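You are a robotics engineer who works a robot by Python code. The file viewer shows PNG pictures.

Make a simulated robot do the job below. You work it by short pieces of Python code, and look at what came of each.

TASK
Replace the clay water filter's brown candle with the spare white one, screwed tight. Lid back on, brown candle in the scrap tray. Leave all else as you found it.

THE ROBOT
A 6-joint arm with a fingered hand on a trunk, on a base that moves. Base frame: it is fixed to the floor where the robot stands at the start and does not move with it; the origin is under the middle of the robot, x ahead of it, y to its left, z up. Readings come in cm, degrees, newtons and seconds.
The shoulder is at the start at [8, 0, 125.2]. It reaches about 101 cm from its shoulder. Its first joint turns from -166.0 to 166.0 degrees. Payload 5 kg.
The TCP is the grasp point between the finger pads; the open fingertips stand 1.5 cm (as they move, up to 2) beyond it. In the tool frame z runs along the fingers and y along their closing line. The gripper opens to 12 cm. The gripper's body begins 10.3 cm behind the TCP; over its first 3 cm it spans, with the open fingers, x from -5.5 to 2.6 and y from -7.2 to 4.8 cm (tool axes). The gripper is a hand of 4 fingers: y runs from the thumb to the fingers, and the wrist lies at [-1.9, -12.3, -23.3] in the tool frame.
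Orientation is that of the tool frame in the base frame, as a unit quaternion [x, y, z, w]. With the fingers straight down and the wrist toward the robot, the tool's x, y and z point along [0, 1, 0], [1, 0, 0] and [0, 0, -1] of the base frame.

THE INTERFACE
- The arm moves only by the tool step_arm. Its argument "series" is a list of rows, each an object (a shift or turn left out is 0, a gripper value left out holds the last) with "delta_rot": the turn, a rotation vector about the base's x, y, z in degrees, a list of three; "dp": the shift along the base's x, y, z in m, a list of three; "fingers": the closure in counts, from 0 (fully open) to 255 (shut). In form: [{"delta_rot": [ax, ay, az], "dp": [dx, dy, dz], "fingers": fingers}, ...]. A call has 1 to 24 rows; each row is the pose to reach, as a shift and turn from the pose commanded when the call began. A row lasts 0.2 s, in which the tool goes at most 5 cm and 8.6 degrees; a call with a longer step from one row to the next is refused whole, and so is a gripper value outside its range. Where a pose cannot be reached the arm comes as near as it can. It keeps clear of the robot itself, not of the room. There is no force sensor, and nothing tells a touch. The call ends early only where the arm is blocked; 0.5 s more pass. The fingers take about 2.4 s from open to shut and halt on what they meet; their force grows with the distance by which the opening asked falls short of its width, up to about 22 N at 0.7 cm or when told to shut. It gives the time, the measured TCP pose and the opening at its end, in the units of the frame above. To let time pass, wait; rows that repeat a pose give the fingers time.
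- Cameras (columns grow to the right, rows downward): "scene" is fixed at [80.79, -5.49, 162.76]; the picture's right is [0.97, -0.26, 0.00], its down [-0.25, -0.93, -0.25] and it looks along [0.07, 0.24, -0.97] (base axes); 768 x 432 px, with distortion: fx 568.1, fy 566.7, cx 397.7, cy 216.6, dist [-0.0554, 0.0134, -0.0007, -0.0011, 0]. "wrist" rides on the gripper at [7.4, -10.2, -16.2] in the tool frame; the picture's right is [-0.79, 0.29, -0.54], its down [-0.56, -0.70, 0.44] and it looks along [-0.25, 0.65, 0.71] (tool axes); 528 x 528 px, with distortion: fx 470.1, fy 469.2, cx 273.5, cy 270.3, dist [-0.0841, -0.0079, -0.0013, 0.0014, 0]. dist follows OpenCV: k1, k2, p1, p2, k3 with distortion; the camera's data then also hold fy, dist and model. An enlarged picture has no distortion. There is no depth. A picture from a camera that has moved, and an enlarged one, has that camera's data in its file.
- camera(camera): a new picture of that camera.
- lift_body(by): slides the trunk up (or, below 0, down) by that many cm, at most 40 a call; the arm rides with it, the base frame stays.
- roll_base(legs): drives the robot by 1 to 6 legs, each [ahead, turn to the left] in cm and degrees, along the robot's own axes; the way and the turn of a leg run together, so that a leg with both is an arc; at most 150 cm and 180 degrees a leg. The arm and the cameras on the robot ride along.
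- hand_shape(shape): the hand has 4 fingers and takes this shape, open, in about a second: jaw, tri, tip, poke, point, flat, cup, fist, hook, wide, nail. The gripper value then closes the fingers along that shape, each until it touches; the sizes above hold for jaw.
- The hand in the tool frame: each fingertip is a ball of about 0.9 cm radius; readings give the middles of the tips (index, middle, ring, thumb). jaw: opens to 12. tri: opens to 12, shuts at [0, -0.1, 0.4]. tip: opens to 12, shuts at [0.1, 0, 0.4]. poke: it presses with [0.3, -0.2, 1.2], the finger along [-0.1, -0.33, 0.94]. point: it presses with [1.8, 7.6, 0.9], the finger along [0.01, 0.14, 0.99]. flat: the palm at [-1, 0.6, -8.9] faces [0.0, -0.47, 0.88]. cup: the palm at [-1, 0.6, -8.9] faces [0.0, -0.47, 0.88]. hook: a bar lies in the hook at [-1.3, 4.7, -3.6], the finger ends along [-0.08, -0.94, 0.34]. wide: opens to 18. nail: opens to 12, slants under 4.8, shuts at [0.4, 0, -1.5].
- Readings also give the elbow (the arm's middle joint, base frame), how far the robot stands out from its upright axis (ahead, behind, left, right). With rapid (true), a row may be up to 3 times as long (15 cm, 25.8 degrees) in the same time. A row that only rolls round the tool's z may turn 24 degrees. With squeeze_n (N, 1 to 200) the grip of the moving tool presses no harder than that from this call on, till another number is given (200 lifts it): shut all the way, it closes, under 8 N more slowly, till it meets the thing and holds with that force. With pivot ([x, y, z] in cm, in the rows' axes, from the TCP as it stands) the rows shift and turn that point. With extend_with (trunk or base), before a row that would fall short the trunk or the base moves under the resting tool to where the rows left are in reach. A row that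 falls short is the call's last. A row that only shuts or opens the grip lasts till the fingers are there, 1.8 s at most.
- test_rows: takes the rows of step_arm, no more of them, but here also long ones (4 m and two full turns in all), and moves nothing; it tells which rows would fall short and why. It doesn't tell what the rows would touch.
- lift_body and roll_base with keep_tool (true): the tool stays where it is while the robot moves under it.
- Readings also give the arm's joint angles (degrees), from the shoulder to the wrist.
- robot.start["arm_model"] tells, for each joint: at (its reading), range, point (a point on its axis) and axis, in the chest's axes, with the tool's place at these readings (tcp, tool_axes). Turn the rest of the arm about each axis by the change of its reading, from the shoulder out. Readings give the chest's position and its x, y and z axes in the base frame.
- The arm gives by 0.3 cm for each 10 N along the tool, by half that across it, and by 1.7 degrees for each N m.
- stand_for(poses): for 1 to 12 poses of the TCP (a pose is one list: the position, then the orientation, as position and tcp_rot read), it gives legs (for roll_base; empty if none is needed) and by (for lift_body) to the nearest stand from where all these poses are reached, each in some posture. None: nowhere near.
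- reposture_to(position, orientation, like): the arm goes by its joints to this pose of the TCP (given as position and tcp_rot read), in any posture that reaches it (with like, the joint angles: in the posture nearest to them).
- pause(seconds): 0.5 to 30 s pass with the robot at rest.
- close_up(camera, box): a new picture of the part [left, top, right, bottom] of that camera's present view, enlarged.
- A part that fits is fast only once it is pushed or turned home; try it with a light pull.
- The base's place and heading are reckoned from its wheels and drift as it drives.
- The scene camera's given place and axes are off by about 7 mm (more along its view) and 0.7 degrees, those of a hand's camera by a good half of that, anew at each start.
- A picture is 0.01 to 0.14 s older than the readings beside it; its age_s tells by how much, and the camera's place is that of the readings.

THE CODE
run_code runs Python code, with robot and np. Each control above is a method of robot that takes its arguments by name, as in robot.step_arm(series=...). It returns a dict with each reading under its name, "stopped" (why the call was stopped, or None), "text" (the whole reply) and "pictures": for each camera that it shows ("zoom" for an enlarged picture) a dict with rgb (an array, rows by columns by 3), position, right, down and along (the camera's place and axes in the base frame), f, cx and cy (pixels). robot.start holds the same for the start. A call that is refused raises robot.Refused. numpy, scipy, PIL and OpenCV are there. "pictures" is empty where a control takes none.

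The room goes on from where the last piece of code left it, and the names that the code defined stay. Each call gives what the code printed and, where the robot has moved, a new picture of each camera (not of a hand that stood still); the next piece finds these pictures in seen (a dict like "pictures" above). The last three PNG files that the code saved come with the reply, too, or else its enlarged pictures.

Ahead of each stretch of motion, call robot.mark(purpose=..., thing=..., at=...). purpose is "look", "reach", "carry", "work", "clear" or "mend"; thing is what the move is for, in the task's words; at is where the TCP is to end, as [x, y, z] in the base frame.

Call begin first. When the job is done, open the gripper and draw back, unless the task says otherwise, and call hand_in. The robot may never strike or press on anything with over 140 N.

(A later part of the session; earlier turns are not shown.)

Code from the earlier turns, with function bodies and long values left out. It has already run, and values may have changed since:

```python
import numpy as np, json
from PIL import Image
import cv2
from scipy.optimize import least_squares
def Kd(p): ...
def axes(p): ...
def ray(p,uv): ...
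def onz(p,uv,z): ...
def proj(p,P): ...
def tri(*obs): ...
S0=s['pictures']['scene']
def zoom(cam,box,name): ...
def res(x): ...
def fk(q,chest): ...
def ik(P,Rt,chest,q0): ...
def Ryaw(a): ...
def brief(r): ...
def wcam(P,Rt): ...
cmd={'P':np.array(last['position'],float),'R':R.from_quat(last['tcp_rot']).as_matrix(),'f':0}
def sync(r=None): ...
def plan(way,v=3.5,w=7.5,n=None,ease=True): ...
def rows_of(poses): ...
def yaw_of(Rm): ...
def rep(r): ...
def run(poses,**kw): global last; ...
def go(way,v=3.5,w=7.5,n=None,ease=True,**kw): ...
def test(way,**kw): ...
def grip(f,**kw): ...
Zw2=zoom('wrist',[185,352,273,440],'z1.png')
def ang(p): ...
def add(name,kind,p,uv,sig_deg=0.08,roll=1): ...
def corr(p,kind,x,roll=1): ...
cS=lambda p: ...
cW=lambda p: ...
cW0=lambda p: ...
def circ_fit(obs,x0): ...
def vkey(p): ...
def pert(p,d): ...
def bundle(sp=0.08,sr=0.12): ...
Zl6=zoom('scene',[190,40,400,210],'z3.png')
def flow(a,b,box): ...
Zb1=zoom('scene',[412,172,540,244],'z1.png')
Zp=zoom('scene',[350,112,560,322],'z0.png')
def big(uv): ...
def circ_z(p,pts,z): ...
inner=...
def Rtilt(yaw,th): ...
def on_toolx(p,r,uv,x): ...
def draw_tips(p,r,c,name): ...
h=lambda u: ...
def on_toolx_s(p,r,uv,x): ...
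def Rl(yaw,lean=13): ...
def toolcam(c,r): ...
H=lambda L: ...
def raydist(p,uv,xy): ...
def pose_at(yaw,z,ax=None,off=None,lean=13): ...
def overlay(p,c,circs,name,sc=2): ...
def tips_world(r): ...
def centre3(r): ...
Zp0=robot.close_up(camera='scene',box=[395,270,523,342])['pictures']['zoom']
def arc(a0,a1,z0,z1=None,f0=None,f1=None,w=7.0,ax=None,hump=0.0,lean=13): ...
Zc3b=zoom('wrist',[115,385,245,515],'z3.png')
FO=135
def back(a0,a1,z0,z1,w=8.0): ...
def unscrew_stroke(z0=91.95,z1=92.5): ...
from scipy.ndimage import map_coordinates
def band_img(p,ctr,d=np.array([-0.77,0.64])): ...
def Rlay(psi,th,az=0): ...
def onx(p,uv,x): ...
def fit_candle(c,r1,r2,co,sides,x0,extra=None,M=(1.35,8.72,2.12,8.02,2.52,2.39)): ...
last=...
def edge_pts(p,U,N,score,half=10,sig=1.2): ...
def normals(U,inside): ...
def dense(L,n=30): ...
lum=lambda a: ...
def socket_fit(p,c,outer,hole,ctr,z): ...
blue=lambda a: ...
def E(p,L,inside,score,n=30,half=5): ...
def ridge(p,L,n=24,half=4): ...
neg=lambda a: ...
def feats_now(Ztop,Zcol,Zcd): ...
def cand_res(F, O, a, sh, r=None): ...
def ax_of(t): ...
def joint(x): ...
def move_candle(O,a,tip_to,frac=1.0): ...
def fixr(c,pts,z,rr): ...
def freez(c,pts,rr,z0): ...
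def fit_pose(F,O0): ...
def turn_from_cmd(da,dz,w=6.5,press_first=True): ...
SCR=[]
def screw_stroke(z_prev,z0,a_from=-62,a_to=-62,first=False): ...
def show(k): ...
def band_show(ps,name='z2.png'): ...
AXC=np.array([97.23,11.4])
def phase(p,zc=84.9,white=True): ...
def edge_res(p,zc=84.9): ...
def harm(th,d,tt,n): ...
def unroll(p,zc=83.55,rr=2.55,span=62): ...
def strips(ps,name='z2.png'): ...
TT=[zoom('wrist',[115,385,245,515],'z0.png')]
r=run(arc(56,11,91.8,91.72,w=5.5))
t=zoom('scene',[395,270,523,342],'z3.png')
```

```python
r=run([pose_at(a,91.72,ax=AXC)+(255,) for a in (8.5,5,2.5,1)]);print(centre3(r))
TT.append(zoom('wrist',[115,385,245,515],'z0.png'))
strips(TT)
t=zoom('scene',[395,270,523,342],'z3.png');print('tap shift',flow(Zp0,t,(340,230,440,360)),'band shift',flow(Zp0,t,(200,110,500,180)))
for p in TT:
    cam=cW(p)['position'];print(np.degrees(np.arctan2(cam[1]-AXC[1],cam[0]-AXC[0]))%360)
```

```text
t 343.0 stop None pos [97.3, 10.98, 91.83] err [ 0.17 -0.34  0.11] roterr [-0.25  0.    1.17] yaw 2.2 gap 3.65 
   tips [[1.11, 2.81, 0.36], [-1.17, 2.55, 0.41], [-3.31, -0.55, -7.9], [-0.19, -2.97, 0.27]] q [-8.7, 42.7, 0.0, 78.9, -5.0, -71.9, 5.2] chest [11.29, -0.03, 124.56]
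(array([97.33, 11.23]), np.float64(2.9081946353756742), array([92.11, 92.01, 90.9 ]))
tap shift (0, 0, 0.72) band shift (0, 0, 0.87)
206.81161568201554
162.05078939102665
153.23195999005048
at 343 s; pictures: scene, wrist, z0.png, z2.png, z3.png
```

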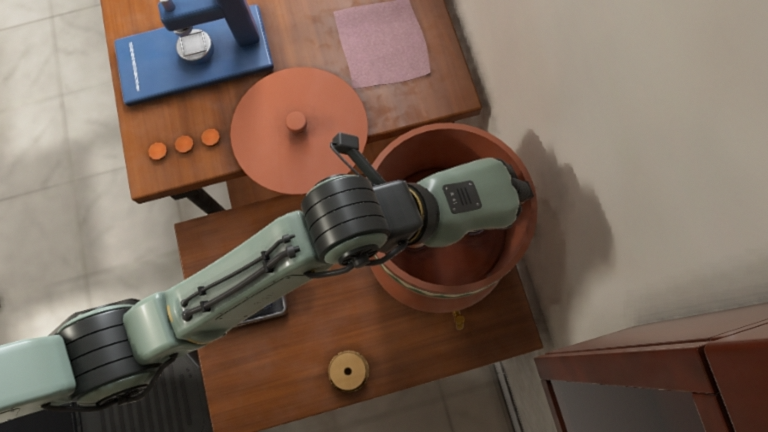

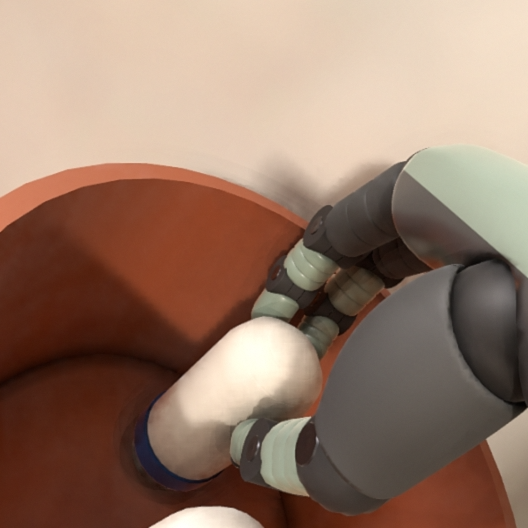

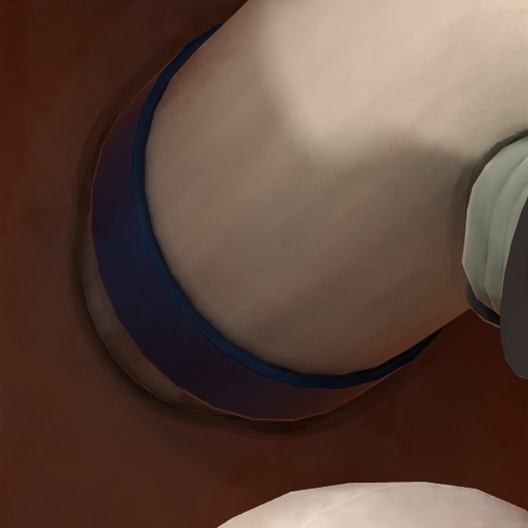

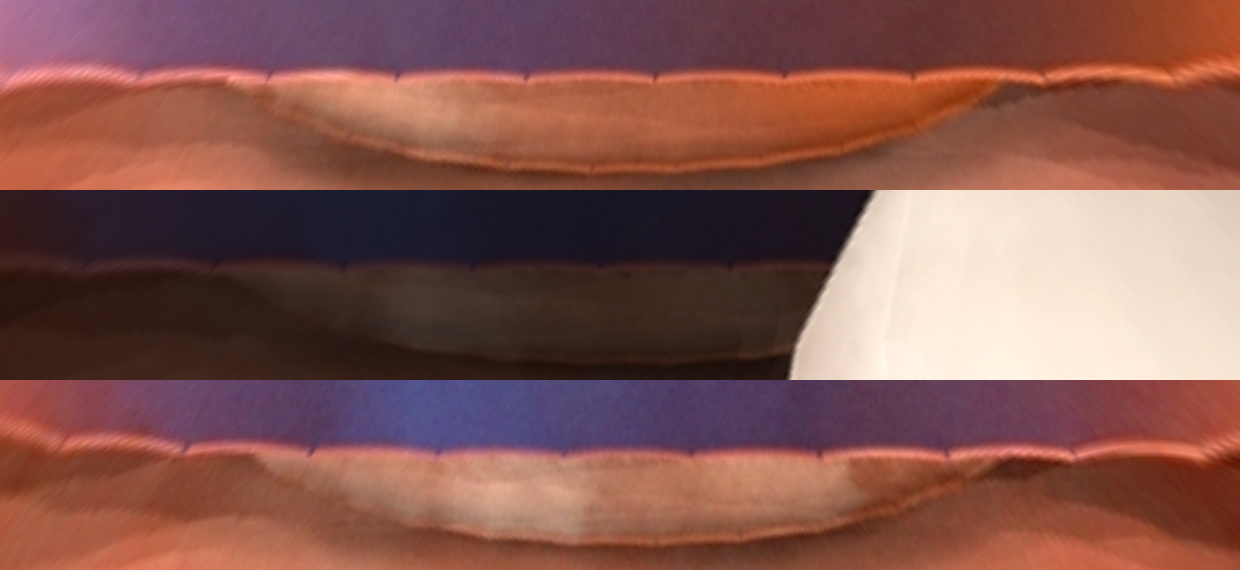

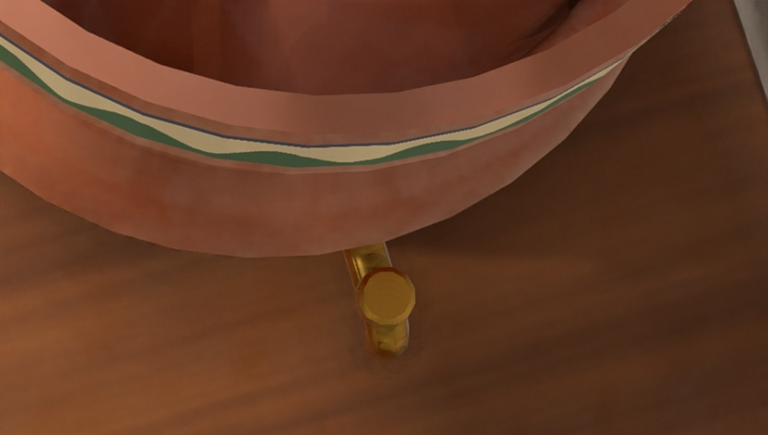

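```python
robot.mark(purpose='clear',thing='spare white candle',at=[96.8,11.3,99])
r=run([pose_at(2,91.75,ax=AXC)+(255,),pose_at(2,91.8,ax=AXC)+(152,)])
Zrel=zoom('wrist',[115,385,245,515],'z0.png')
KN=np.array([75.35,35.0])
way=[pose_at(2,94.6,ax=AXC+[-0.2,0])+(148,),pose_at(4,100,ax=AXC+[-0.8,0.3])+(135,),([88,22,103],Rl(20,7),120),([77.5,33,97],Rl(37,1),115),(np.r_[KN,86],Ryaw(40),115)]
test(way,v=3.6)
robot.mark(purpose='reach',thing='lid of the clay water filter',at=[75.35,35.0,80.0])
r=go(way,v=3.6)
Zk50=zoom('wrist',[180,335,290,445],'z1.png')
Zp50=zoom('scene',[380,165,530,262],'z2.png')
```

```text
t 344.7 stop None pos [97.18, 11.31, 91.87] err [ 0.05 -0.01  0.07] roterr [ 0.1  -0.15  0.05] yaw 2.0 gap 4.99 
   tips [[1.13, 3.27, 0.46], [-1.21, 3.35, 0.45], [-3.31, -0.59, -7.25], [-0.11, -3.46, 0.28]] q [-8.7, 42.5, 0.0, 79.1, -4.8, -71.7, 5.5] chest [11.3, 0.0, 124.56]
16 rows
every row is in reach
fingertips at the last pose, as now bent (base frame): [[77.1, 38.0, 85.4], [78.7, 36.2, 85.5], [77.0, 32.1, 93.1], [72.8, 32.6, 85.6]]
t 348.4 stop None pos [75.37, 34.88, 85.87] err [ 0.02 -0.12 -0.13] roterr [-0.05 -0.1   0.05] yaw 40.0 gap 6.47 
   tips [[1.14, 4.17, 0.51], [-1.05, 4.24, 0.52], [-3.19, -0.81, -6.62], [0.05, -4.34, 0.33]] q [-28.7, 31.8, 0.0, 94.9, 7.1, -90.2, -9.5] chest [11.3, 0.0, 124.56]
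at 348 s; pictures: scene, wrist, z0.png, z1.png, z2.png
```

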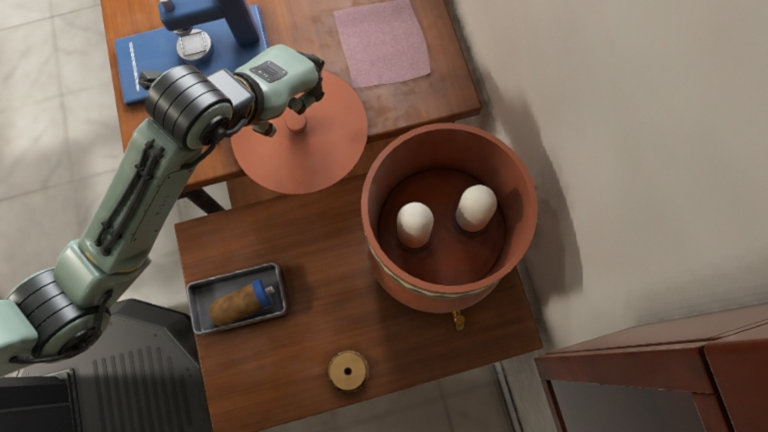

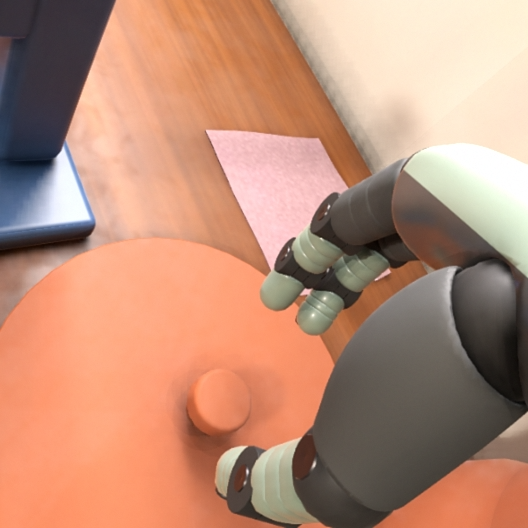

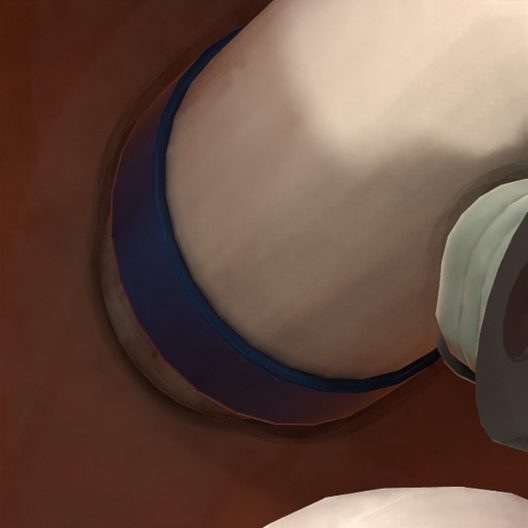

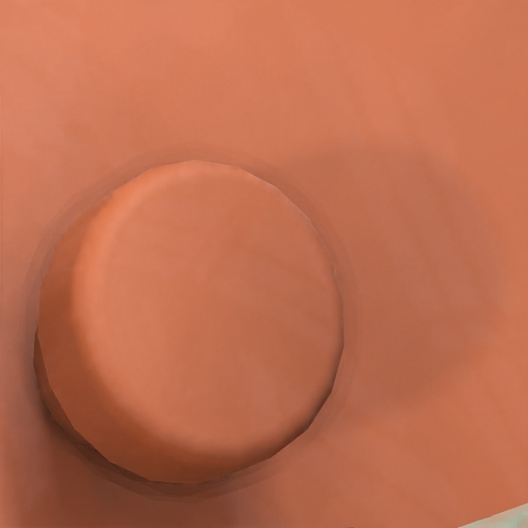

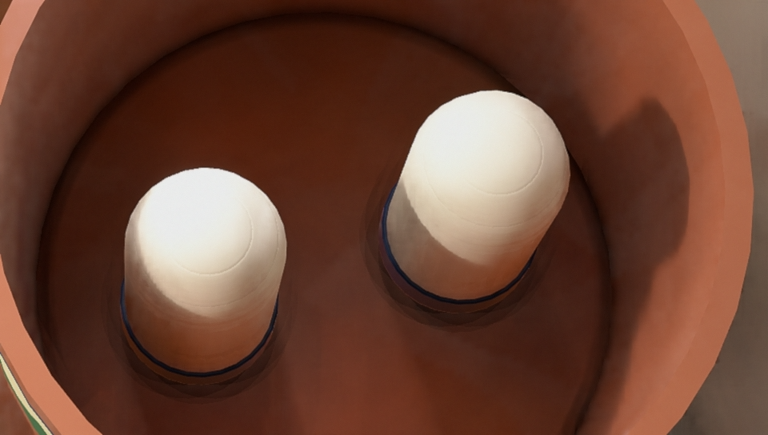

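```python
r50=last;W50=seen['wrist']
Zn1=zoom('scene',[412,172,540,244],'z0.png');Zn2=zoom('scene',[352,190,480,262],'z0.png')
def scene_collar(p,L,ctr,sc):
    U=dense(L,40);Ed=edge_pts(p,U,normals(U,np.array(ctr)),sc,half=5,sig=1.0);return circ_z(cS(p),Ed,84.7)
Lc=[(270,235),(266,275),(280,315),(315,348),(365,360),(415,347),(448,315)]
print('brown',scene_collar(Zb1,Lc,(365,260),lambda a:a[...,2]-a[...,0]),'new',scene_collar(Zn1,Lc,(365,260),lambda a:a[...,2]-a[...,0]))
Image.fromarray(np.hstack([Zb1['rgb'][40:420,220:540],Zn1['rgb'][40:420,220:540]])).resize((1280,760),Image.LANCZOS).save('z1.png')
strips([TT[-1],Zrel],'z2.png')
print([np.degrees(np.arctan2(cW(p)['position'][1]-AXC[1],cW(p)['position'][0]-AXC[0]))%360 for p in (TT[-1],Zrel)])
low=[(40,320),(42,375),(62,418),(95,452),(145,478),(195,484),(245,470)]
print('old knob',circ_z(cW(Zw2),[(88,290),(105,350),(150,410),(205,443),(260,454)],97.45),fixr(cW(Zw2),[(88,290),(105,350),(150,410),(205,443),(260,454)],97.45,1.68))
def fixr2(c,pts,z,rr,x0):
    Q=np.array([onz(c,uv,z)[:2] for uv in pts]);o=least_squares(lambda x:np.hypot(*(Q-x).T)-rr,x0);return o.x,round(float(np.abs(o.fun).max()),3)
print('old',fixr2(cW(Zw2),[(88,290),(105,350),(150,410),(205,443),(260,454)],97.45,1.68,[92.7,11.6]),'top',onz(cW(Zw2),(298,248),98.65))
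for z in (79.1,79.3,79.5): print(z,fixr2(cW(Zk50),low,z,1.68,[75.4,35]),'top',onz(cW(Zk50),(220,305),z+1.2))
print('scene knob',[onz(cS(seen['scene']),(296,120),z) for z in (80.3,80.6)])
```

```text
brown (array([97.22, 11.76,  2.38]), np.float64(0.010083059797173277)) new (array([97.22, 11.76,  2.38]), np.float64(0.00848853950234707))
[np.float64(153.23195999005048), np.float64(152.75902933484184)]
old knob (array([92.89, 11.55,  1.65]), np.float64(0.009398099107335689)) (array([92.92, 11.56]), 0.01)
old (array([92.92, 11.56]), 0.01) top [92.77 11.52 98.65]
79.1 (array([75.85, 34.94]), 0.033) top [75.8  34.97 80.3 ]
79.3 (array([75.75, 34.95]), 0.035) top [75.68 34.97 80.5 ]
79.5 (array([75.65, 34.95]), 0.04) top [75.56 34.96 80.7 ]
scene knob [array([75.7 , 35.25, 80.3 ]), array([75.72, 35.11, 80.6 ])]
at 348 s; pictures: z0.png, z1.png, z2.png
```

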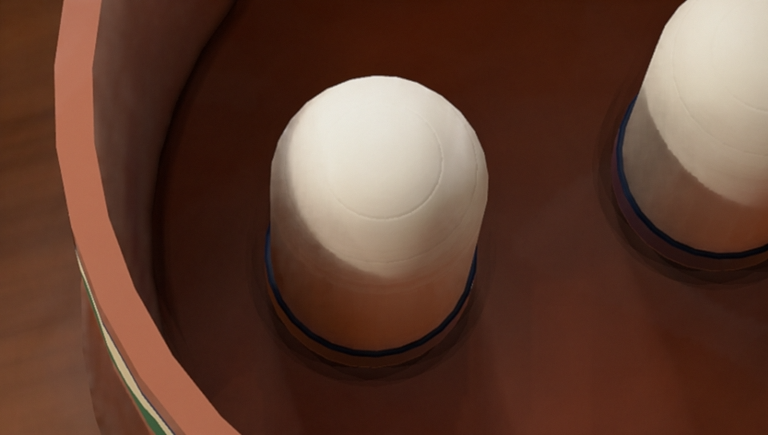

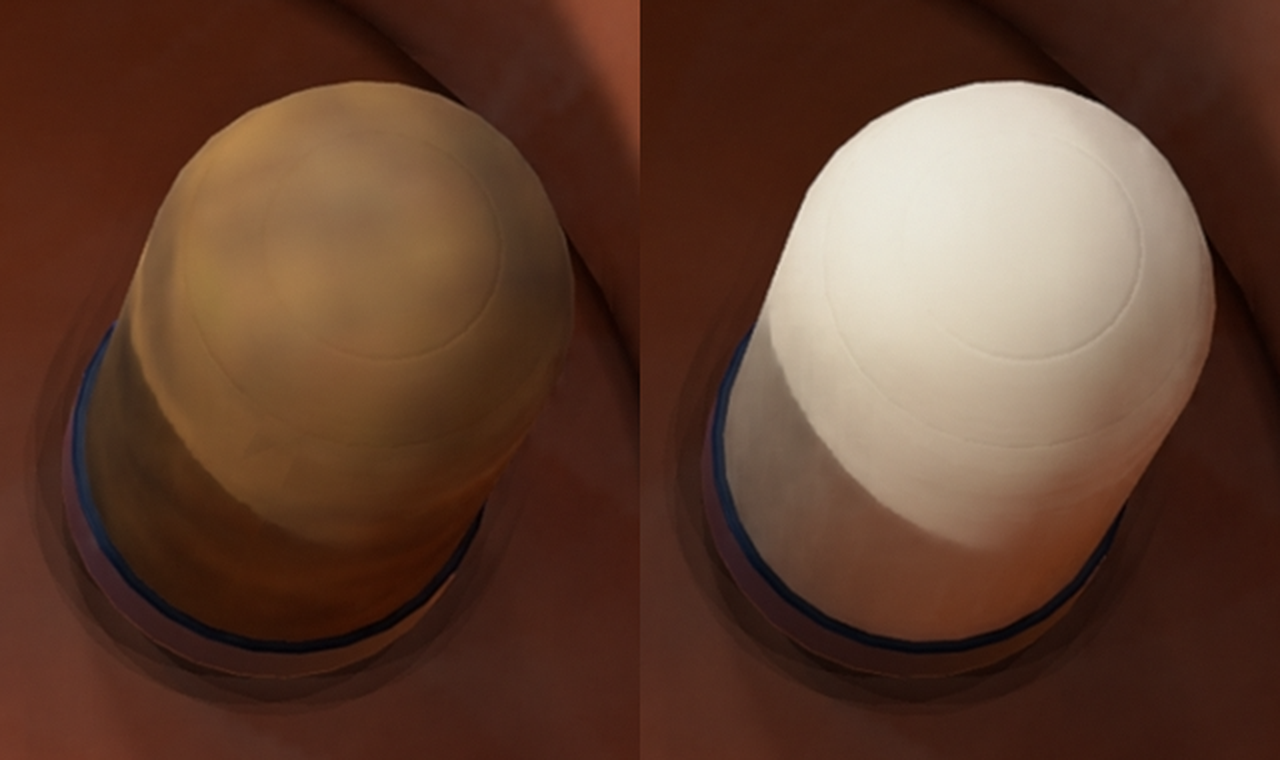

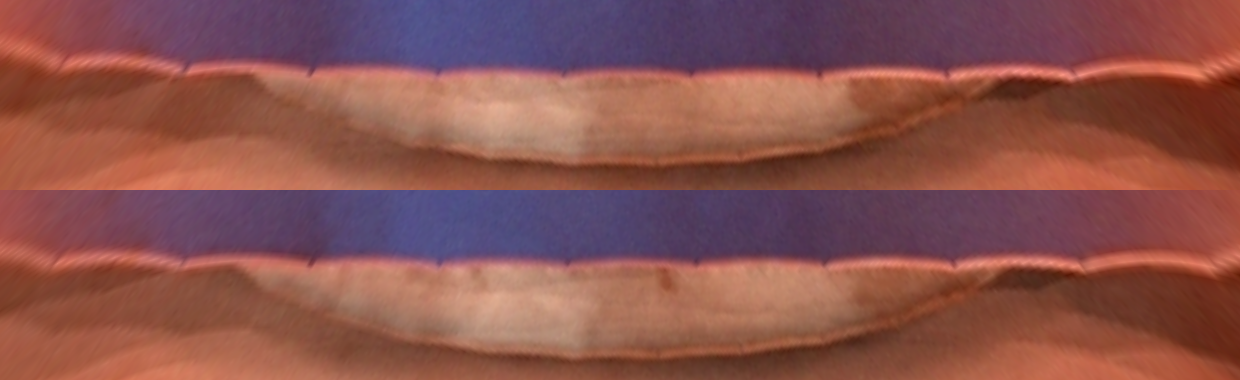

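```python
r=go([([75.52,34.88,82.8],Ryaw(40),125),([75.55,34.88,80.0],Ryaw(40),138)],v=2.0)
r=grip(255)
W51=robot.camera(camera='wrist')['pictures']['wrist'];r51=last
Zk51=zoom('wrist',[200,290,380,470],'z1.png');print(centre3(r))
```

```text
t 350.0 stop None pos [75.51, 34.9, 80.01] err [-0.04  0.02  0.01] roterr [-0.1   0.05  0.05] yaw 40.0 gap 5.55 
   tips [[1.18, 3.59, 0.52], [-1.19, 3.7, 0.55], [-3.19, -0.81, -6.62], [0.06, -3.69, 0.33]] q [-28.5, 28.4, 0.0, 90.0, 7.3, -82.1, -10.7] chest [11.3, 0.01, 124.56]
t 352.3 stop None pos [75.52, 34.88, 80.01] err [-0.03  0.    0.01] roterr [-0.05 -0.1   0.05] yaw 40.0 gap 2.74 
   tips [[1.06, 2.3, 0.51], [-1.19, 2.28, 0.38], [-3.31, -0.84, -7.1], [0.02, -2.18, 0.26]] q [-28.5, 28.4, 0.0, 90.0, 7.3, -82.1, -10.7] chest [11.31, 0.0, 124.56]
(array([75.7 , 34.97]), np.float64(2.377098786965092), array([79.5 , 79.63, 79.75]))
at 352 s; pictures: scene, wrist, z1.png
```

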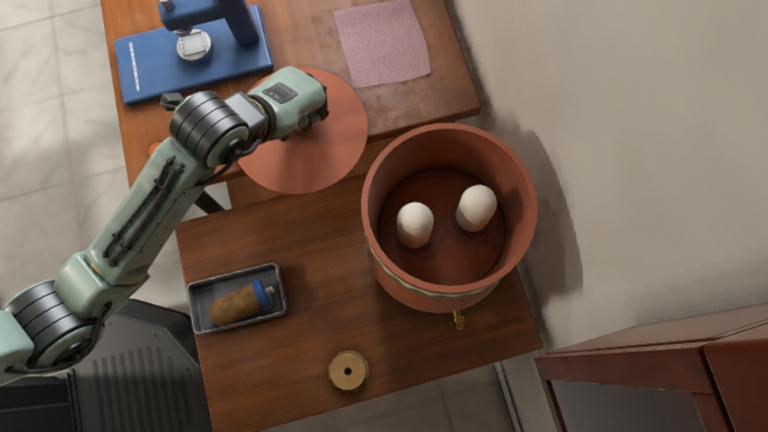

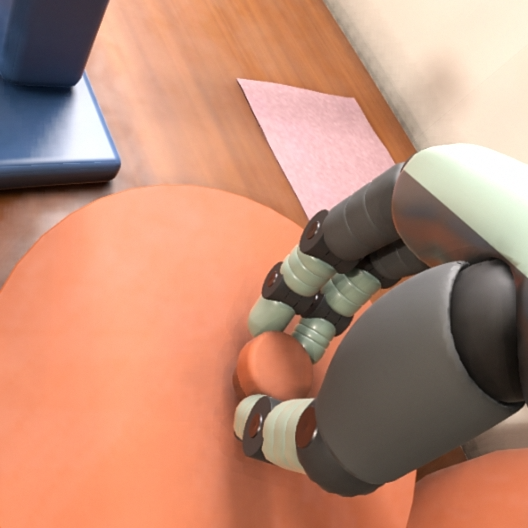

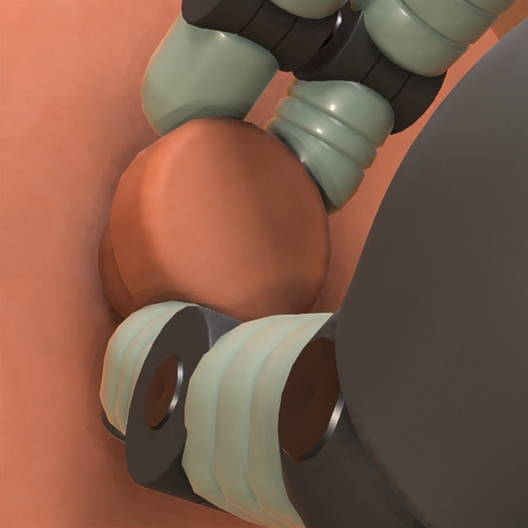

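```python
robot.mark(purpose='carry',thing='lid of the clay water filter',at=[92.7,11.25,98.1])
way=[([75.55,34.85,86],Ryaw(40),255),([76.5,33.3,97.5],Ryaw(40),255),([80,28.5,102.8],Ryaw(40),255),([88.5,17,103],Ryaw(40),255),([92.68,11.25,100.4],Ryaw(40),255)]
test(way,v=3)
r=go(way,v=3)
r52=last
Zl52=zoom('scene',[345,100,565,320],'z1.png');Zk52=zoom('wrist',[200,290,380,470],'z2.png')
```

```text
18 rows
every row is in reach
fingertips at the last pose, as now bent (base frame): [[93.7, 13.5, 99.8], [95.2, 11.8, 99.9], [94.2, 8.2, 107.4], [91.1, 9.9, 100.0]]
t 356.9 stop None pos [92.6, 11.08, 100.3] err [-0.08 -0.17 -0.1 ] roterr [-0.1   0.05  0.05] yaw 40.0 gap 2.41 
   tips [[1.19, 2.32, 0.5], [-1.22, 2.33, 0.51], [-3.39, -0.46, -7.82], [0.08, -1.92, 0.28]] q [-2.1, 56.7, 0.0, 72.0, 22.1, -97.7, -29.3] chest [11.31, 0.04, 124.52]
at 357 s; pictures: scene, wrist, z1.png, z2.png
```

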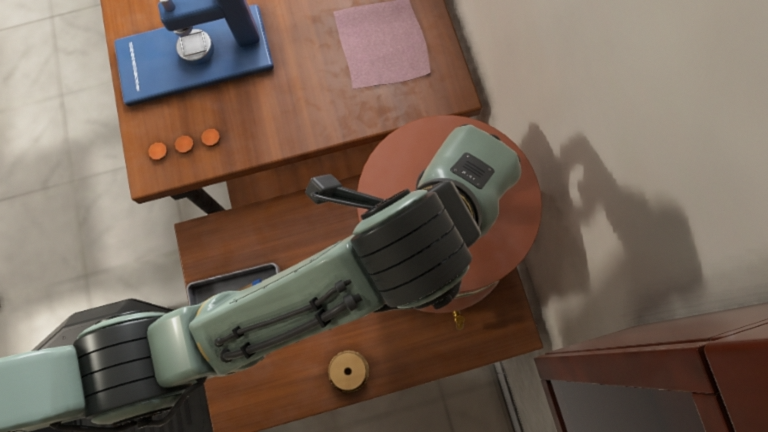

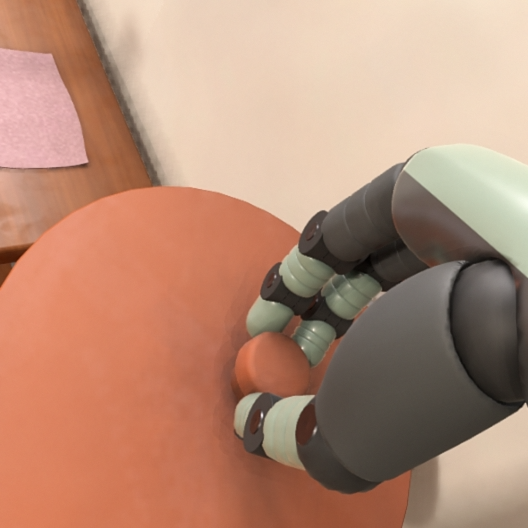

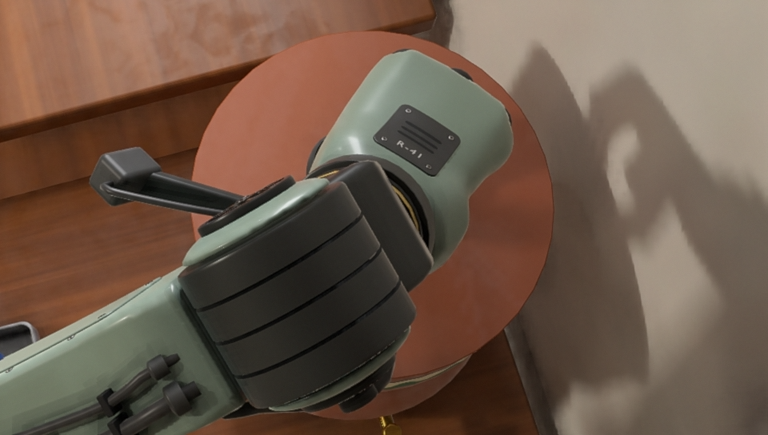

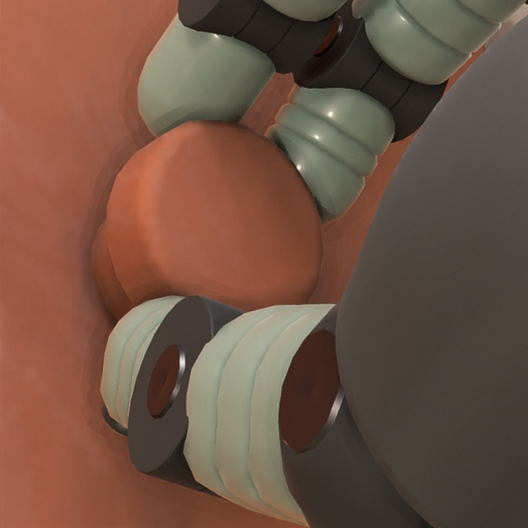

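```python
red=lambda a:-(a[...,0]-a[...,1])/(a.sum(2)+1)*255
def outline(p,x0,angs,half=6,score=None):
    c=cS(p);t=np.radians(angs);U=proj(c,np.c_[x0[0]+x0[3]*np.cos(t),x0[1]+x0[3]*np.sin(t),0*t+x0[2]])
    N=U-proj(c,x0[:3]);N/=np.linalg.norm(N,axis=1)[:,None]
    return edge_pts(p,U,N,score or red,half=half,sig=0.8)
angs=np.r_[np.arange(-55,20,3),np.arange(72,165,3)]
E0=outline(S0,np.array([92.8,11.7,95.5,11.15]),angs,half=3)
def rob(p,Ed,z,rr=None):
    Q=np.array([onz(cS(p),uv,z)[:2] for uv in Ed])
    o=least_squares(lambda x:np.hypot(*(Q-x[:2]).T)-x[2],[92.8,11.6,11.1],loss='cauchy',f_scale=0.05);return o.x,np.median(np.abs(o.fun))
print('orig',rob(S0,E0,95.4))
E1=outline(Zl52,np.array([92.7,11.4,97.3,11.1]),angs,half=12)
for z in (97.0,97.3,97.6): print(z,rob(Zl52,E1,z))
print('rim inner',circ_z(cS(Zp),inner,94.85))
im=Zl52['rgb'].copy()
for u in E1: cv2.circle(im,(int(u[0]),int(u[1])),1,(0,255,255),-1)
Image.fromarray(im).save('z1.png')
```

```text
orig (array([92.94, 11.5 , 11.18]), np.float64(0.017924121266377213))
97.0 (array([92.49, 11.66, 11.44]), np.float64(0.020012203641887716))
97.3 (array([92.44, 11.58, 11.39]), np.float64(0.01989607459804521))
97.6 (array([92.39, 11.5 , 11.34]), np.float64(0.019779680141542855))
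rim inner (array([92.83, 11.64, 10.31]), np.float64(0.12241075669263601))
at 357 s; pictures: z1.png
```

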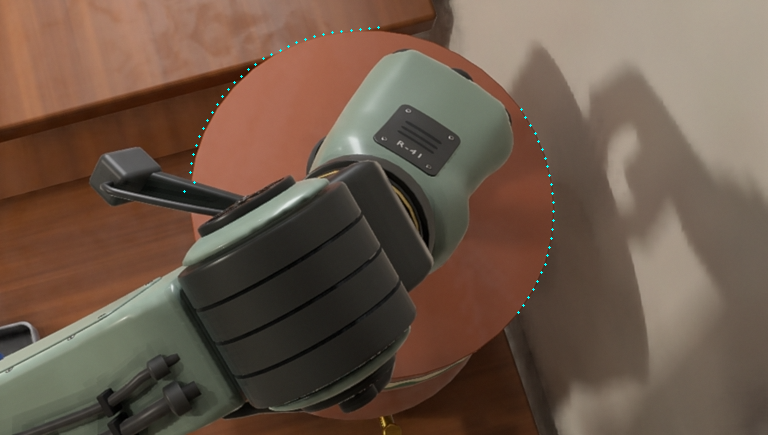

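```python
Ea=zoom('scene',[340,105,500,195],'z1.png');Eb=zoom('scene',[440,170,600,310],'z2.png')
```

```text
at 357 s; pictures: z1.png, z2.png
```

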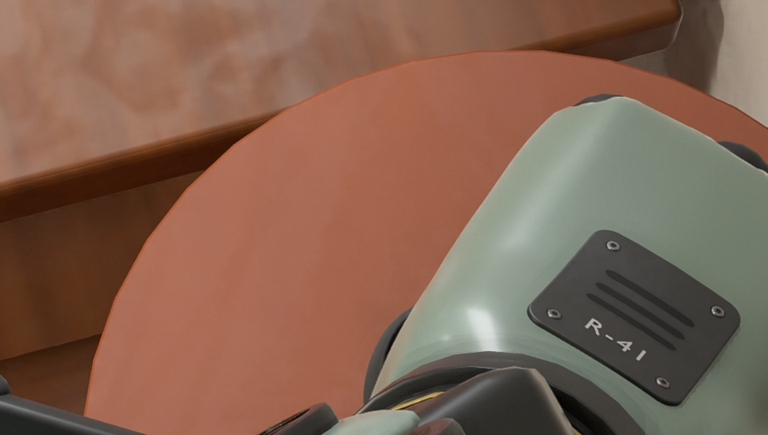

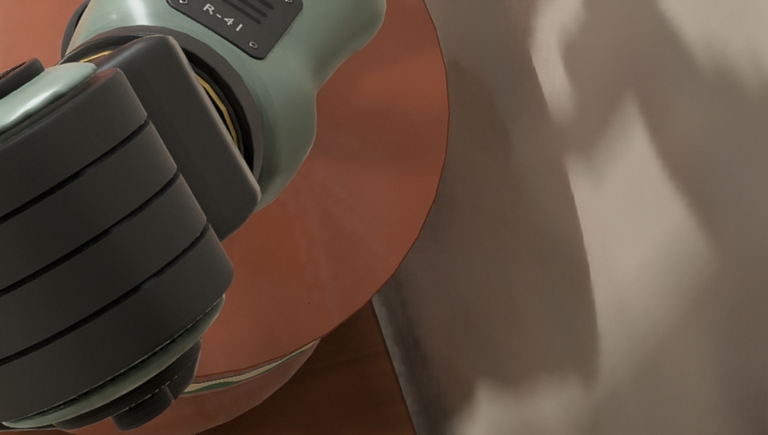

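```python
La=[(84,412),(93,360),(113,300),(145,241),(185,190),(232,146),(285,109),(345,80),(405,61),(465,52),(530,50),(590,57),(650,73),(710,96),(765,127)]
Lb=[(424,2),(441,45),(449,115),(445,165),(428,215),(400,265),(370,300),(325,337),(270,361),(200,376)]
for z in (97.0,97.3,97.6,97.9):
    Q=np.array([onz(cS(Ea),u,z)[:2] for u in La]+[onz(cS(Eb),u,z)[:2] for u in Lb])
    o=least_squares(lambda x:np.hypot(*(Q-x[:2]).T)-x[2],[92.8,11.6,11.1]);print(z,o.x,np.abs(o.fun).max())
Z00=dict(S0);Z00.update(f=977.6,fy=977.6,cx=292.5,cy=202.5,dist=np.zeros(5))
print('orig lid',[circ_z(cS(Z00),[(227,183),(538,183),(378,36),(385,336),(270,78),(492,79),(490,296),(268,287)],z) for z in (95.2,95.5)])
print('parked lid',[circ_z(cS(Zl6),[(568,225),(560,180),(530,127),(480,87),(420,69),(555,290),(510,350),(450,385),(390,394),(320,383),(265,350),(237,312)],z) for z in (77.2,77.5)])
outer2=[big(u) for u in [(60,560),(130,362),(280,170),(450,90),(600,69),(780,103),(950,195),(1080,365),(1151,600),(1128,760),(1050,900)]]
print('rim outer',circ_z(cS(Zp),outer2,94.85))
print(centre3(last))
```

```text
97.0 [92.58 11.65 11.35] 0.07582336198946571
97.3 [92.53 11.57 11.3 ] 0.07548146703997638
97.6 [92.48 11.49 11.25] 0.07513957070034394
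97.9 [92.43 11.41 11.2 ] 0.07479767292604045
orig lid [(array([92.87, 11.72, 11.37]), np.float64(0.10730228167003908)), (array([92.82, 11.64, 11.32]), np.float64(0.10683119477971914))]
parked lid [(array([75.46, 35.29, 11.42]), np.float64(0.11894329034011442)), (array([75.48, 35.15, 11.38]), np.float64(0.11852997112290709))]
rim outer (array([92.91, 11.72, 11.05]), np.float64(0.24172985723896723))
(array([92.9, 11.3]), np.float64(2.294417800470841), array([ 99.79,  99.79, 100.02]))
at 357 s; pictures: none, as the robot has not moved
```

```python
Pl=np.array([92.96,11.33,0])
r=run([(Pl+[-0.1,-0.03,100.15],Ryaw(40),255)]+[(Pl+[0,0,z],Ryaw(40),255) for z in (99.7,99.2,98.75,98.35,98.05,97.9)])
r53=last
Zl53=zoom('scene',[345,100,565,320],'z1.png');Zk53=zoom('wrist',[200,290,380,470],'z2.png')
```

```text
t 358.4 stop None pos [92.97, 11.36, 98.38] err [0.01 0.03 0.48] roterr [ 0.11 -0.3  -0.05] yaw 39.9 gap 2.36 
   tips [[1.22, 2.25, 0.47], [-1.17, 2.17, 0.53], [-3.39, -0.46, -7.82], [-0.01, -1.93, 0.27]] q [-2.3, 55.5, 0.0, 70.6, 22.1, -94.9, -30.2] chest [11.25, 0.04, 124.61]
at 358 s; pictures: scene, wrist, z1.png, z2.png
```

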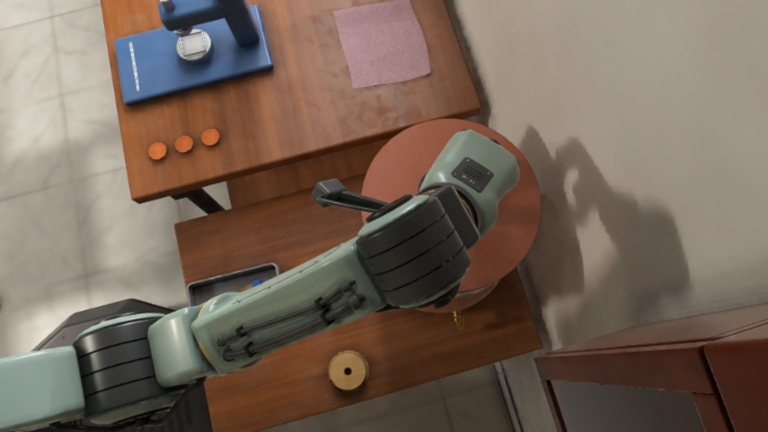

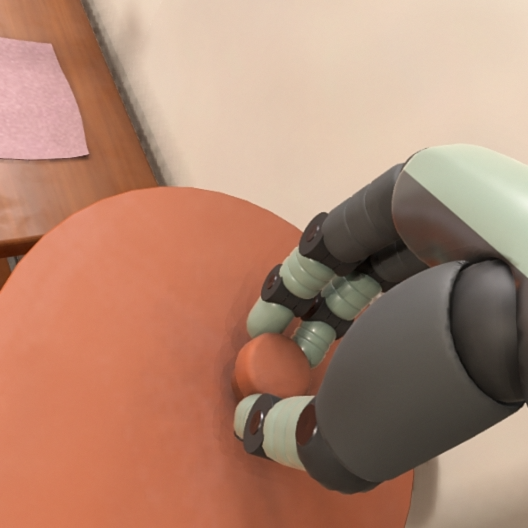

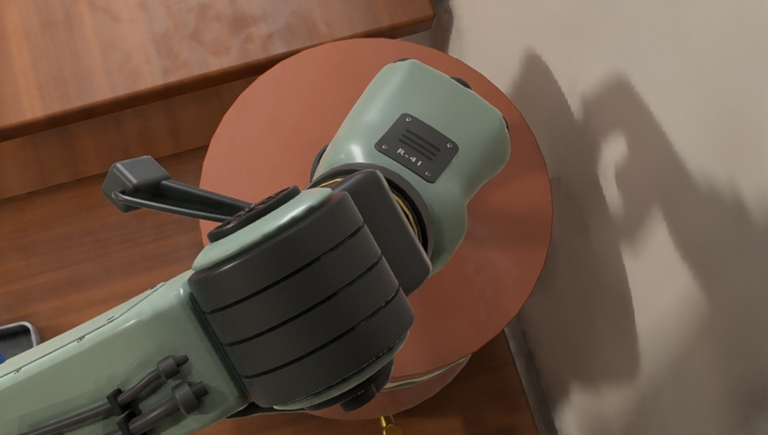

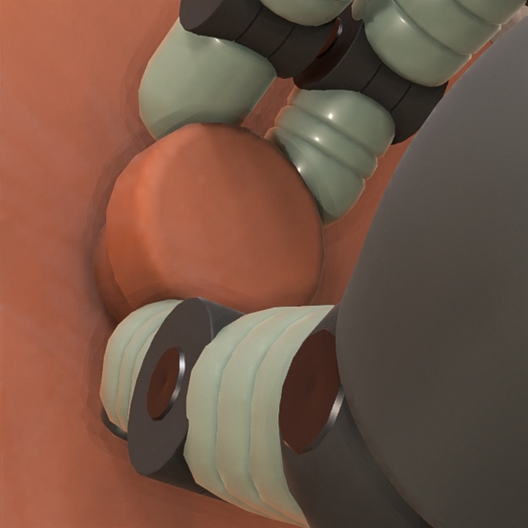

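```python
robot.mark(purpose='clear',thing='lid of the clay water filter',at=[70,0,104])
r=run([(Pl+[0,0,98.3],Ryaw(40),255),(Pl+[0,0,98.35],Ryaw(40),130)])
way=[([92.6,11.1,103],Ryaw(39),100),([83,6,106.5],Rl(27,7),45),([70,-1,104],Rl(14,12),0)]
test(way,v=3.5)
r=go(way,v=3.5)
Zf1=zoom('scene',[320,100,580,350],'z1.png')
Zf2=zoom('wrist',[0,60,330,390],'z2.png')
```

```text
t 360.5 stop None pos [92.96, 11.36, 98.37] err [0.   0.03 0.02] roterr [-0.05 -0.1  -0.05] yaw 39.9 gap 5.67 
   tips [[1.02, 3.92, 0.5], [-1.09, 3.86, 0.5], [-3.31, -0.93, -6.57], [0.01, -4.05, 0.37]] q [-2.3, 55.7, 0.0, 70.4, 21.9, -95.1, -30.2] chest [11.28, 0.04, 124.59]
11 rows
would fall short: row 8, 9, 10, 11 (row 8: joint 5 at its end (1 is at the shoulder); short by 2.9 cm and 3.0 degrees; the last pose is in reach with the trunk moved by 5.0 cm; with extend_with the robot looks for a place from which the rows are in reach)
fingertips at the last pose, as now bent (base frame): [[73.6, 1.0, 104.3], [74.1, -1.1, 104.3], [68.6, -4.8, 110.2], [66.3, -2.0, 102.7]]
t 362.6 stop None pos [79.17, 3.55, 106.37] err [9.17 4.55 2.37] roterr [-0.94  2.75  8.9 ] yaw 22.9 gap 10.81 
   tips [[1.16, 6.13, 0.51], [-1.07, 6.21, 0.53], [-3.31, -0.93, -6.57], [0.02, -6.32, 0.38]] q [4.8, 42.4, 0.0, 116.7, 22.2, -115.0, -10.7] chest [11.31, 0.02, 124.51]
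at 363 s; pictures: scene, wrist, z1.png, z2.png
```

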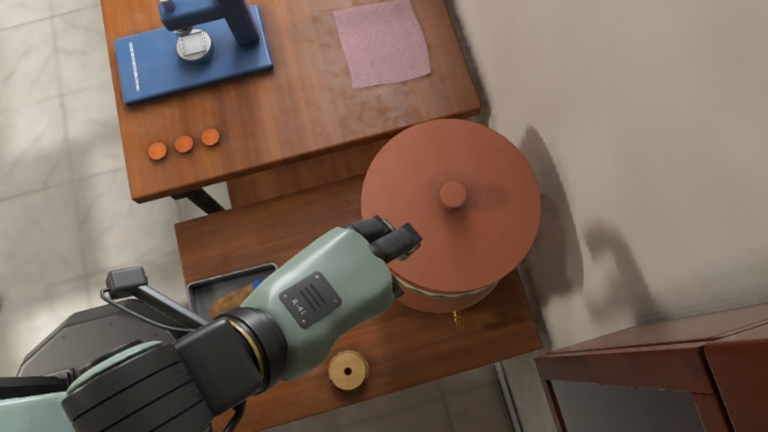

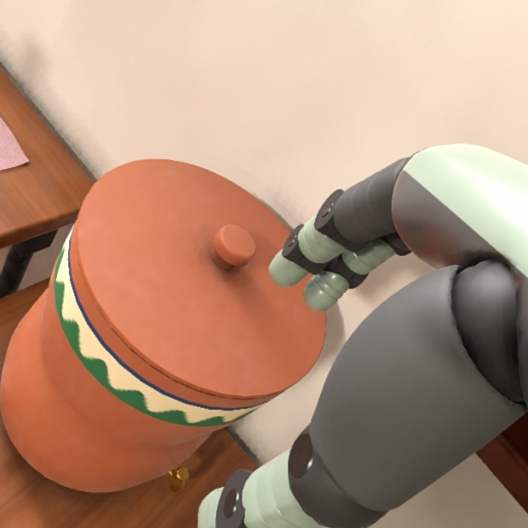

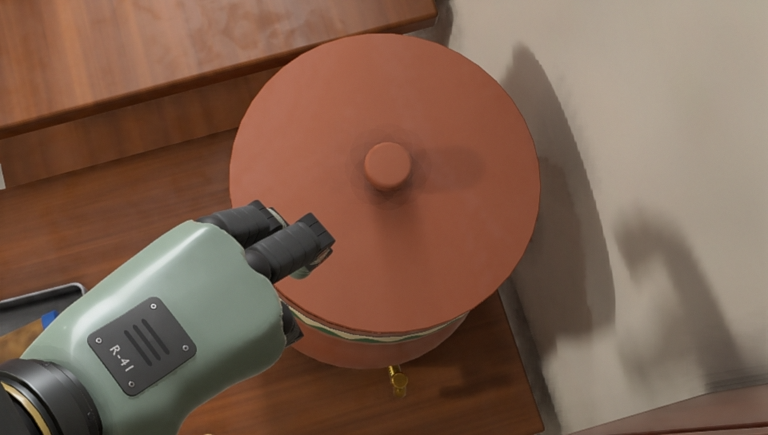

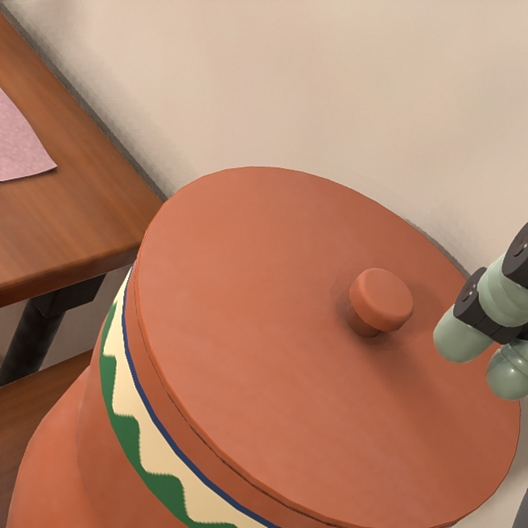

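```python
sync(last);cmd['f']=0
Zf3=zoom('wrist',[50,250,270,470],'z1.png')
# knob top by both cameras (scene frame is 0.33 cm off in y after the base's drift)
wf=cW(Zf2);wf['position']=wf['position']+np.array([-0.08,0.33,0])
print('knob top now',tri((cS(Zf1),(388.5,163)),(wf,(384,292))),'at start 92.77 11.65 98.53')
def tilt_fit(obs,x0):
    def res(x):
        n=ax_of(x[3:5]);out=[]
        for c,pts in obs:
            for uv in pts:
                o,v=ray(c,uv);q=o+v*((x[:3]-o)@n)/(v@n);out.append(np.linalg.norm(q-x[:3])-11.32)
        return out
    o=least_squares(res,x0);return o.x,np.abs(o.fun).max()
print(tilt_fit([(cS(Zf1),[(229.5,180),(540.5,182),(380,33),(388,332),(272,76),(494,77),(492,294),(320,315)]),(wf,[(163,203),(200,177),(255,166),(320,178),(380,204),(440,243),(520,425),(505,480),(140,250),(139,310),(175,385),(250,465),(330,512)])],[92.9,11.7,95.5,0,0]))
```

```text
knob top now (array([93.13, 12.13, 98.24]), [0.16, 0.16]) at start 92.77 11.65 98.53
(array([93.08, 12.03, 95.58, -0.18,  0.92]), np.float64(0.3549185481832762))
at 363 s; pictures: z1.png
```

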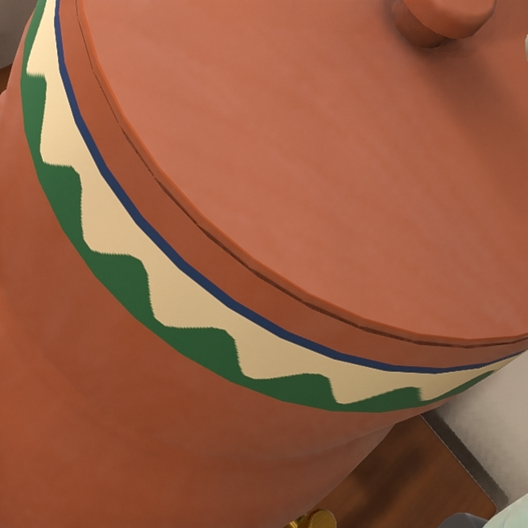

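```python
robot.mark(purpose='clear',thing='clay water filter',at=[66,3.5,106.4])
r=robot.roll_base(legs=[[-13,0]]);last=r;print(r['text'])
Zg_=zoom('scene',[320,100,580,350],'z1.png')
Zh_=zoom('scene',[150,235,400,410],'z2.png')
```

```text
time_s: 364.5
position: [65.92, 3.54, 106.22]
tcp_rot: [0.551, 0.831, 0.066, 0.043]
finger_gap: 11.2
shape: tri
fingertips: [[1.22, 6.38, 0.5], [-1.1, 6.45, 0.48], [-3.31, -0.93, -6.57], [0.0, -6.43, 0.39]]
joint angles: [4.8, 42.4, 0.0, 116.7, 22.2, -115.0, -10.7]
elbow: [36.4, -2.75, 97.18]
trunk travel left (down, up): [-52.4, 31.6]
robot x, y, heading: [-1.66, -0.15, -0.7]
stands out: [76.1, 29.6, 33.8, 33.8]
chest position: [-1.67, 0.11, 124.53]
chest axes: [[0.9999, -0.0112, -0.0007], [0.0112, 0.9999, 0.0], [0.0007, 0.0, 1.0]]
at 365 s; pictures: scene, wrist, z1.png, z2.png
```

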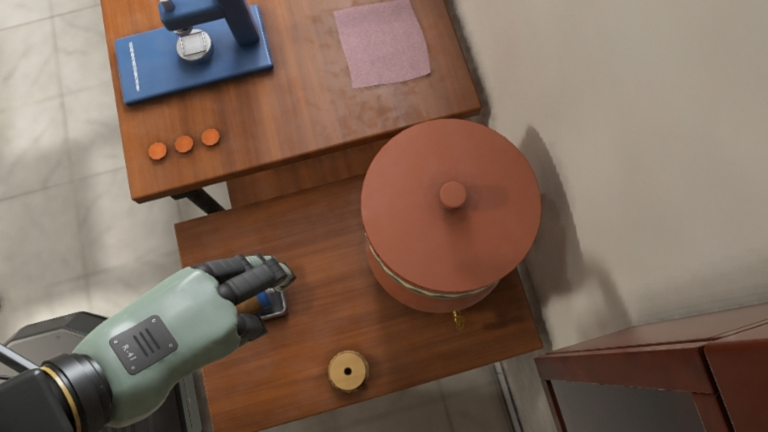

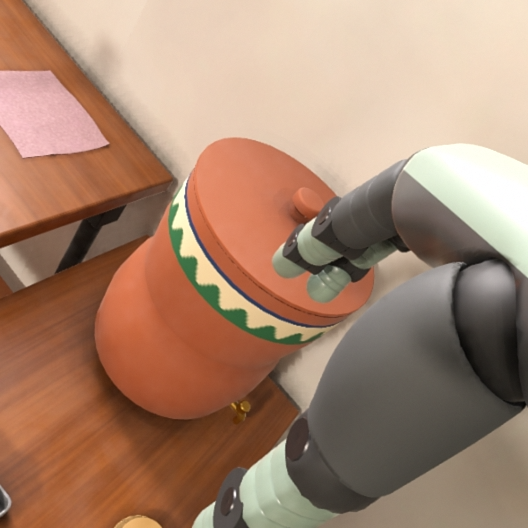

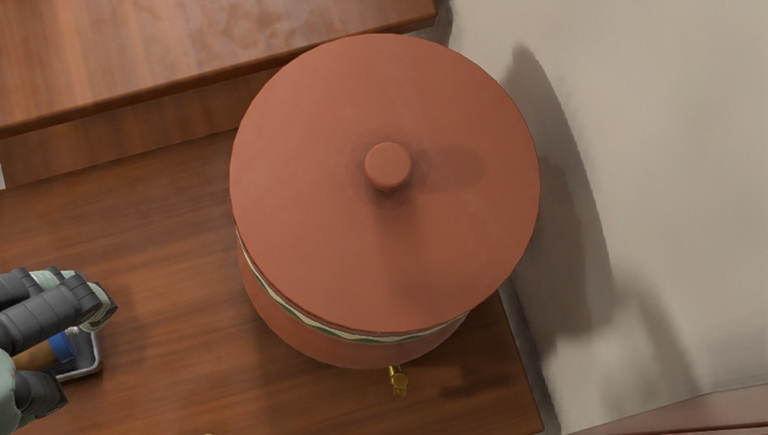

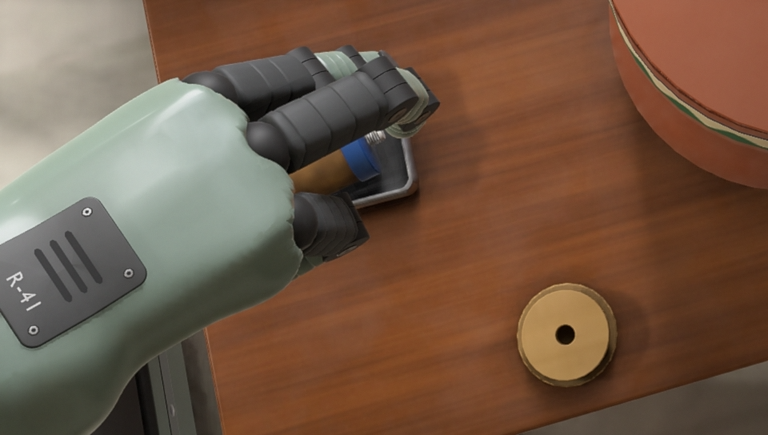

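Request:
hand_in()

```text
Handed in.
```

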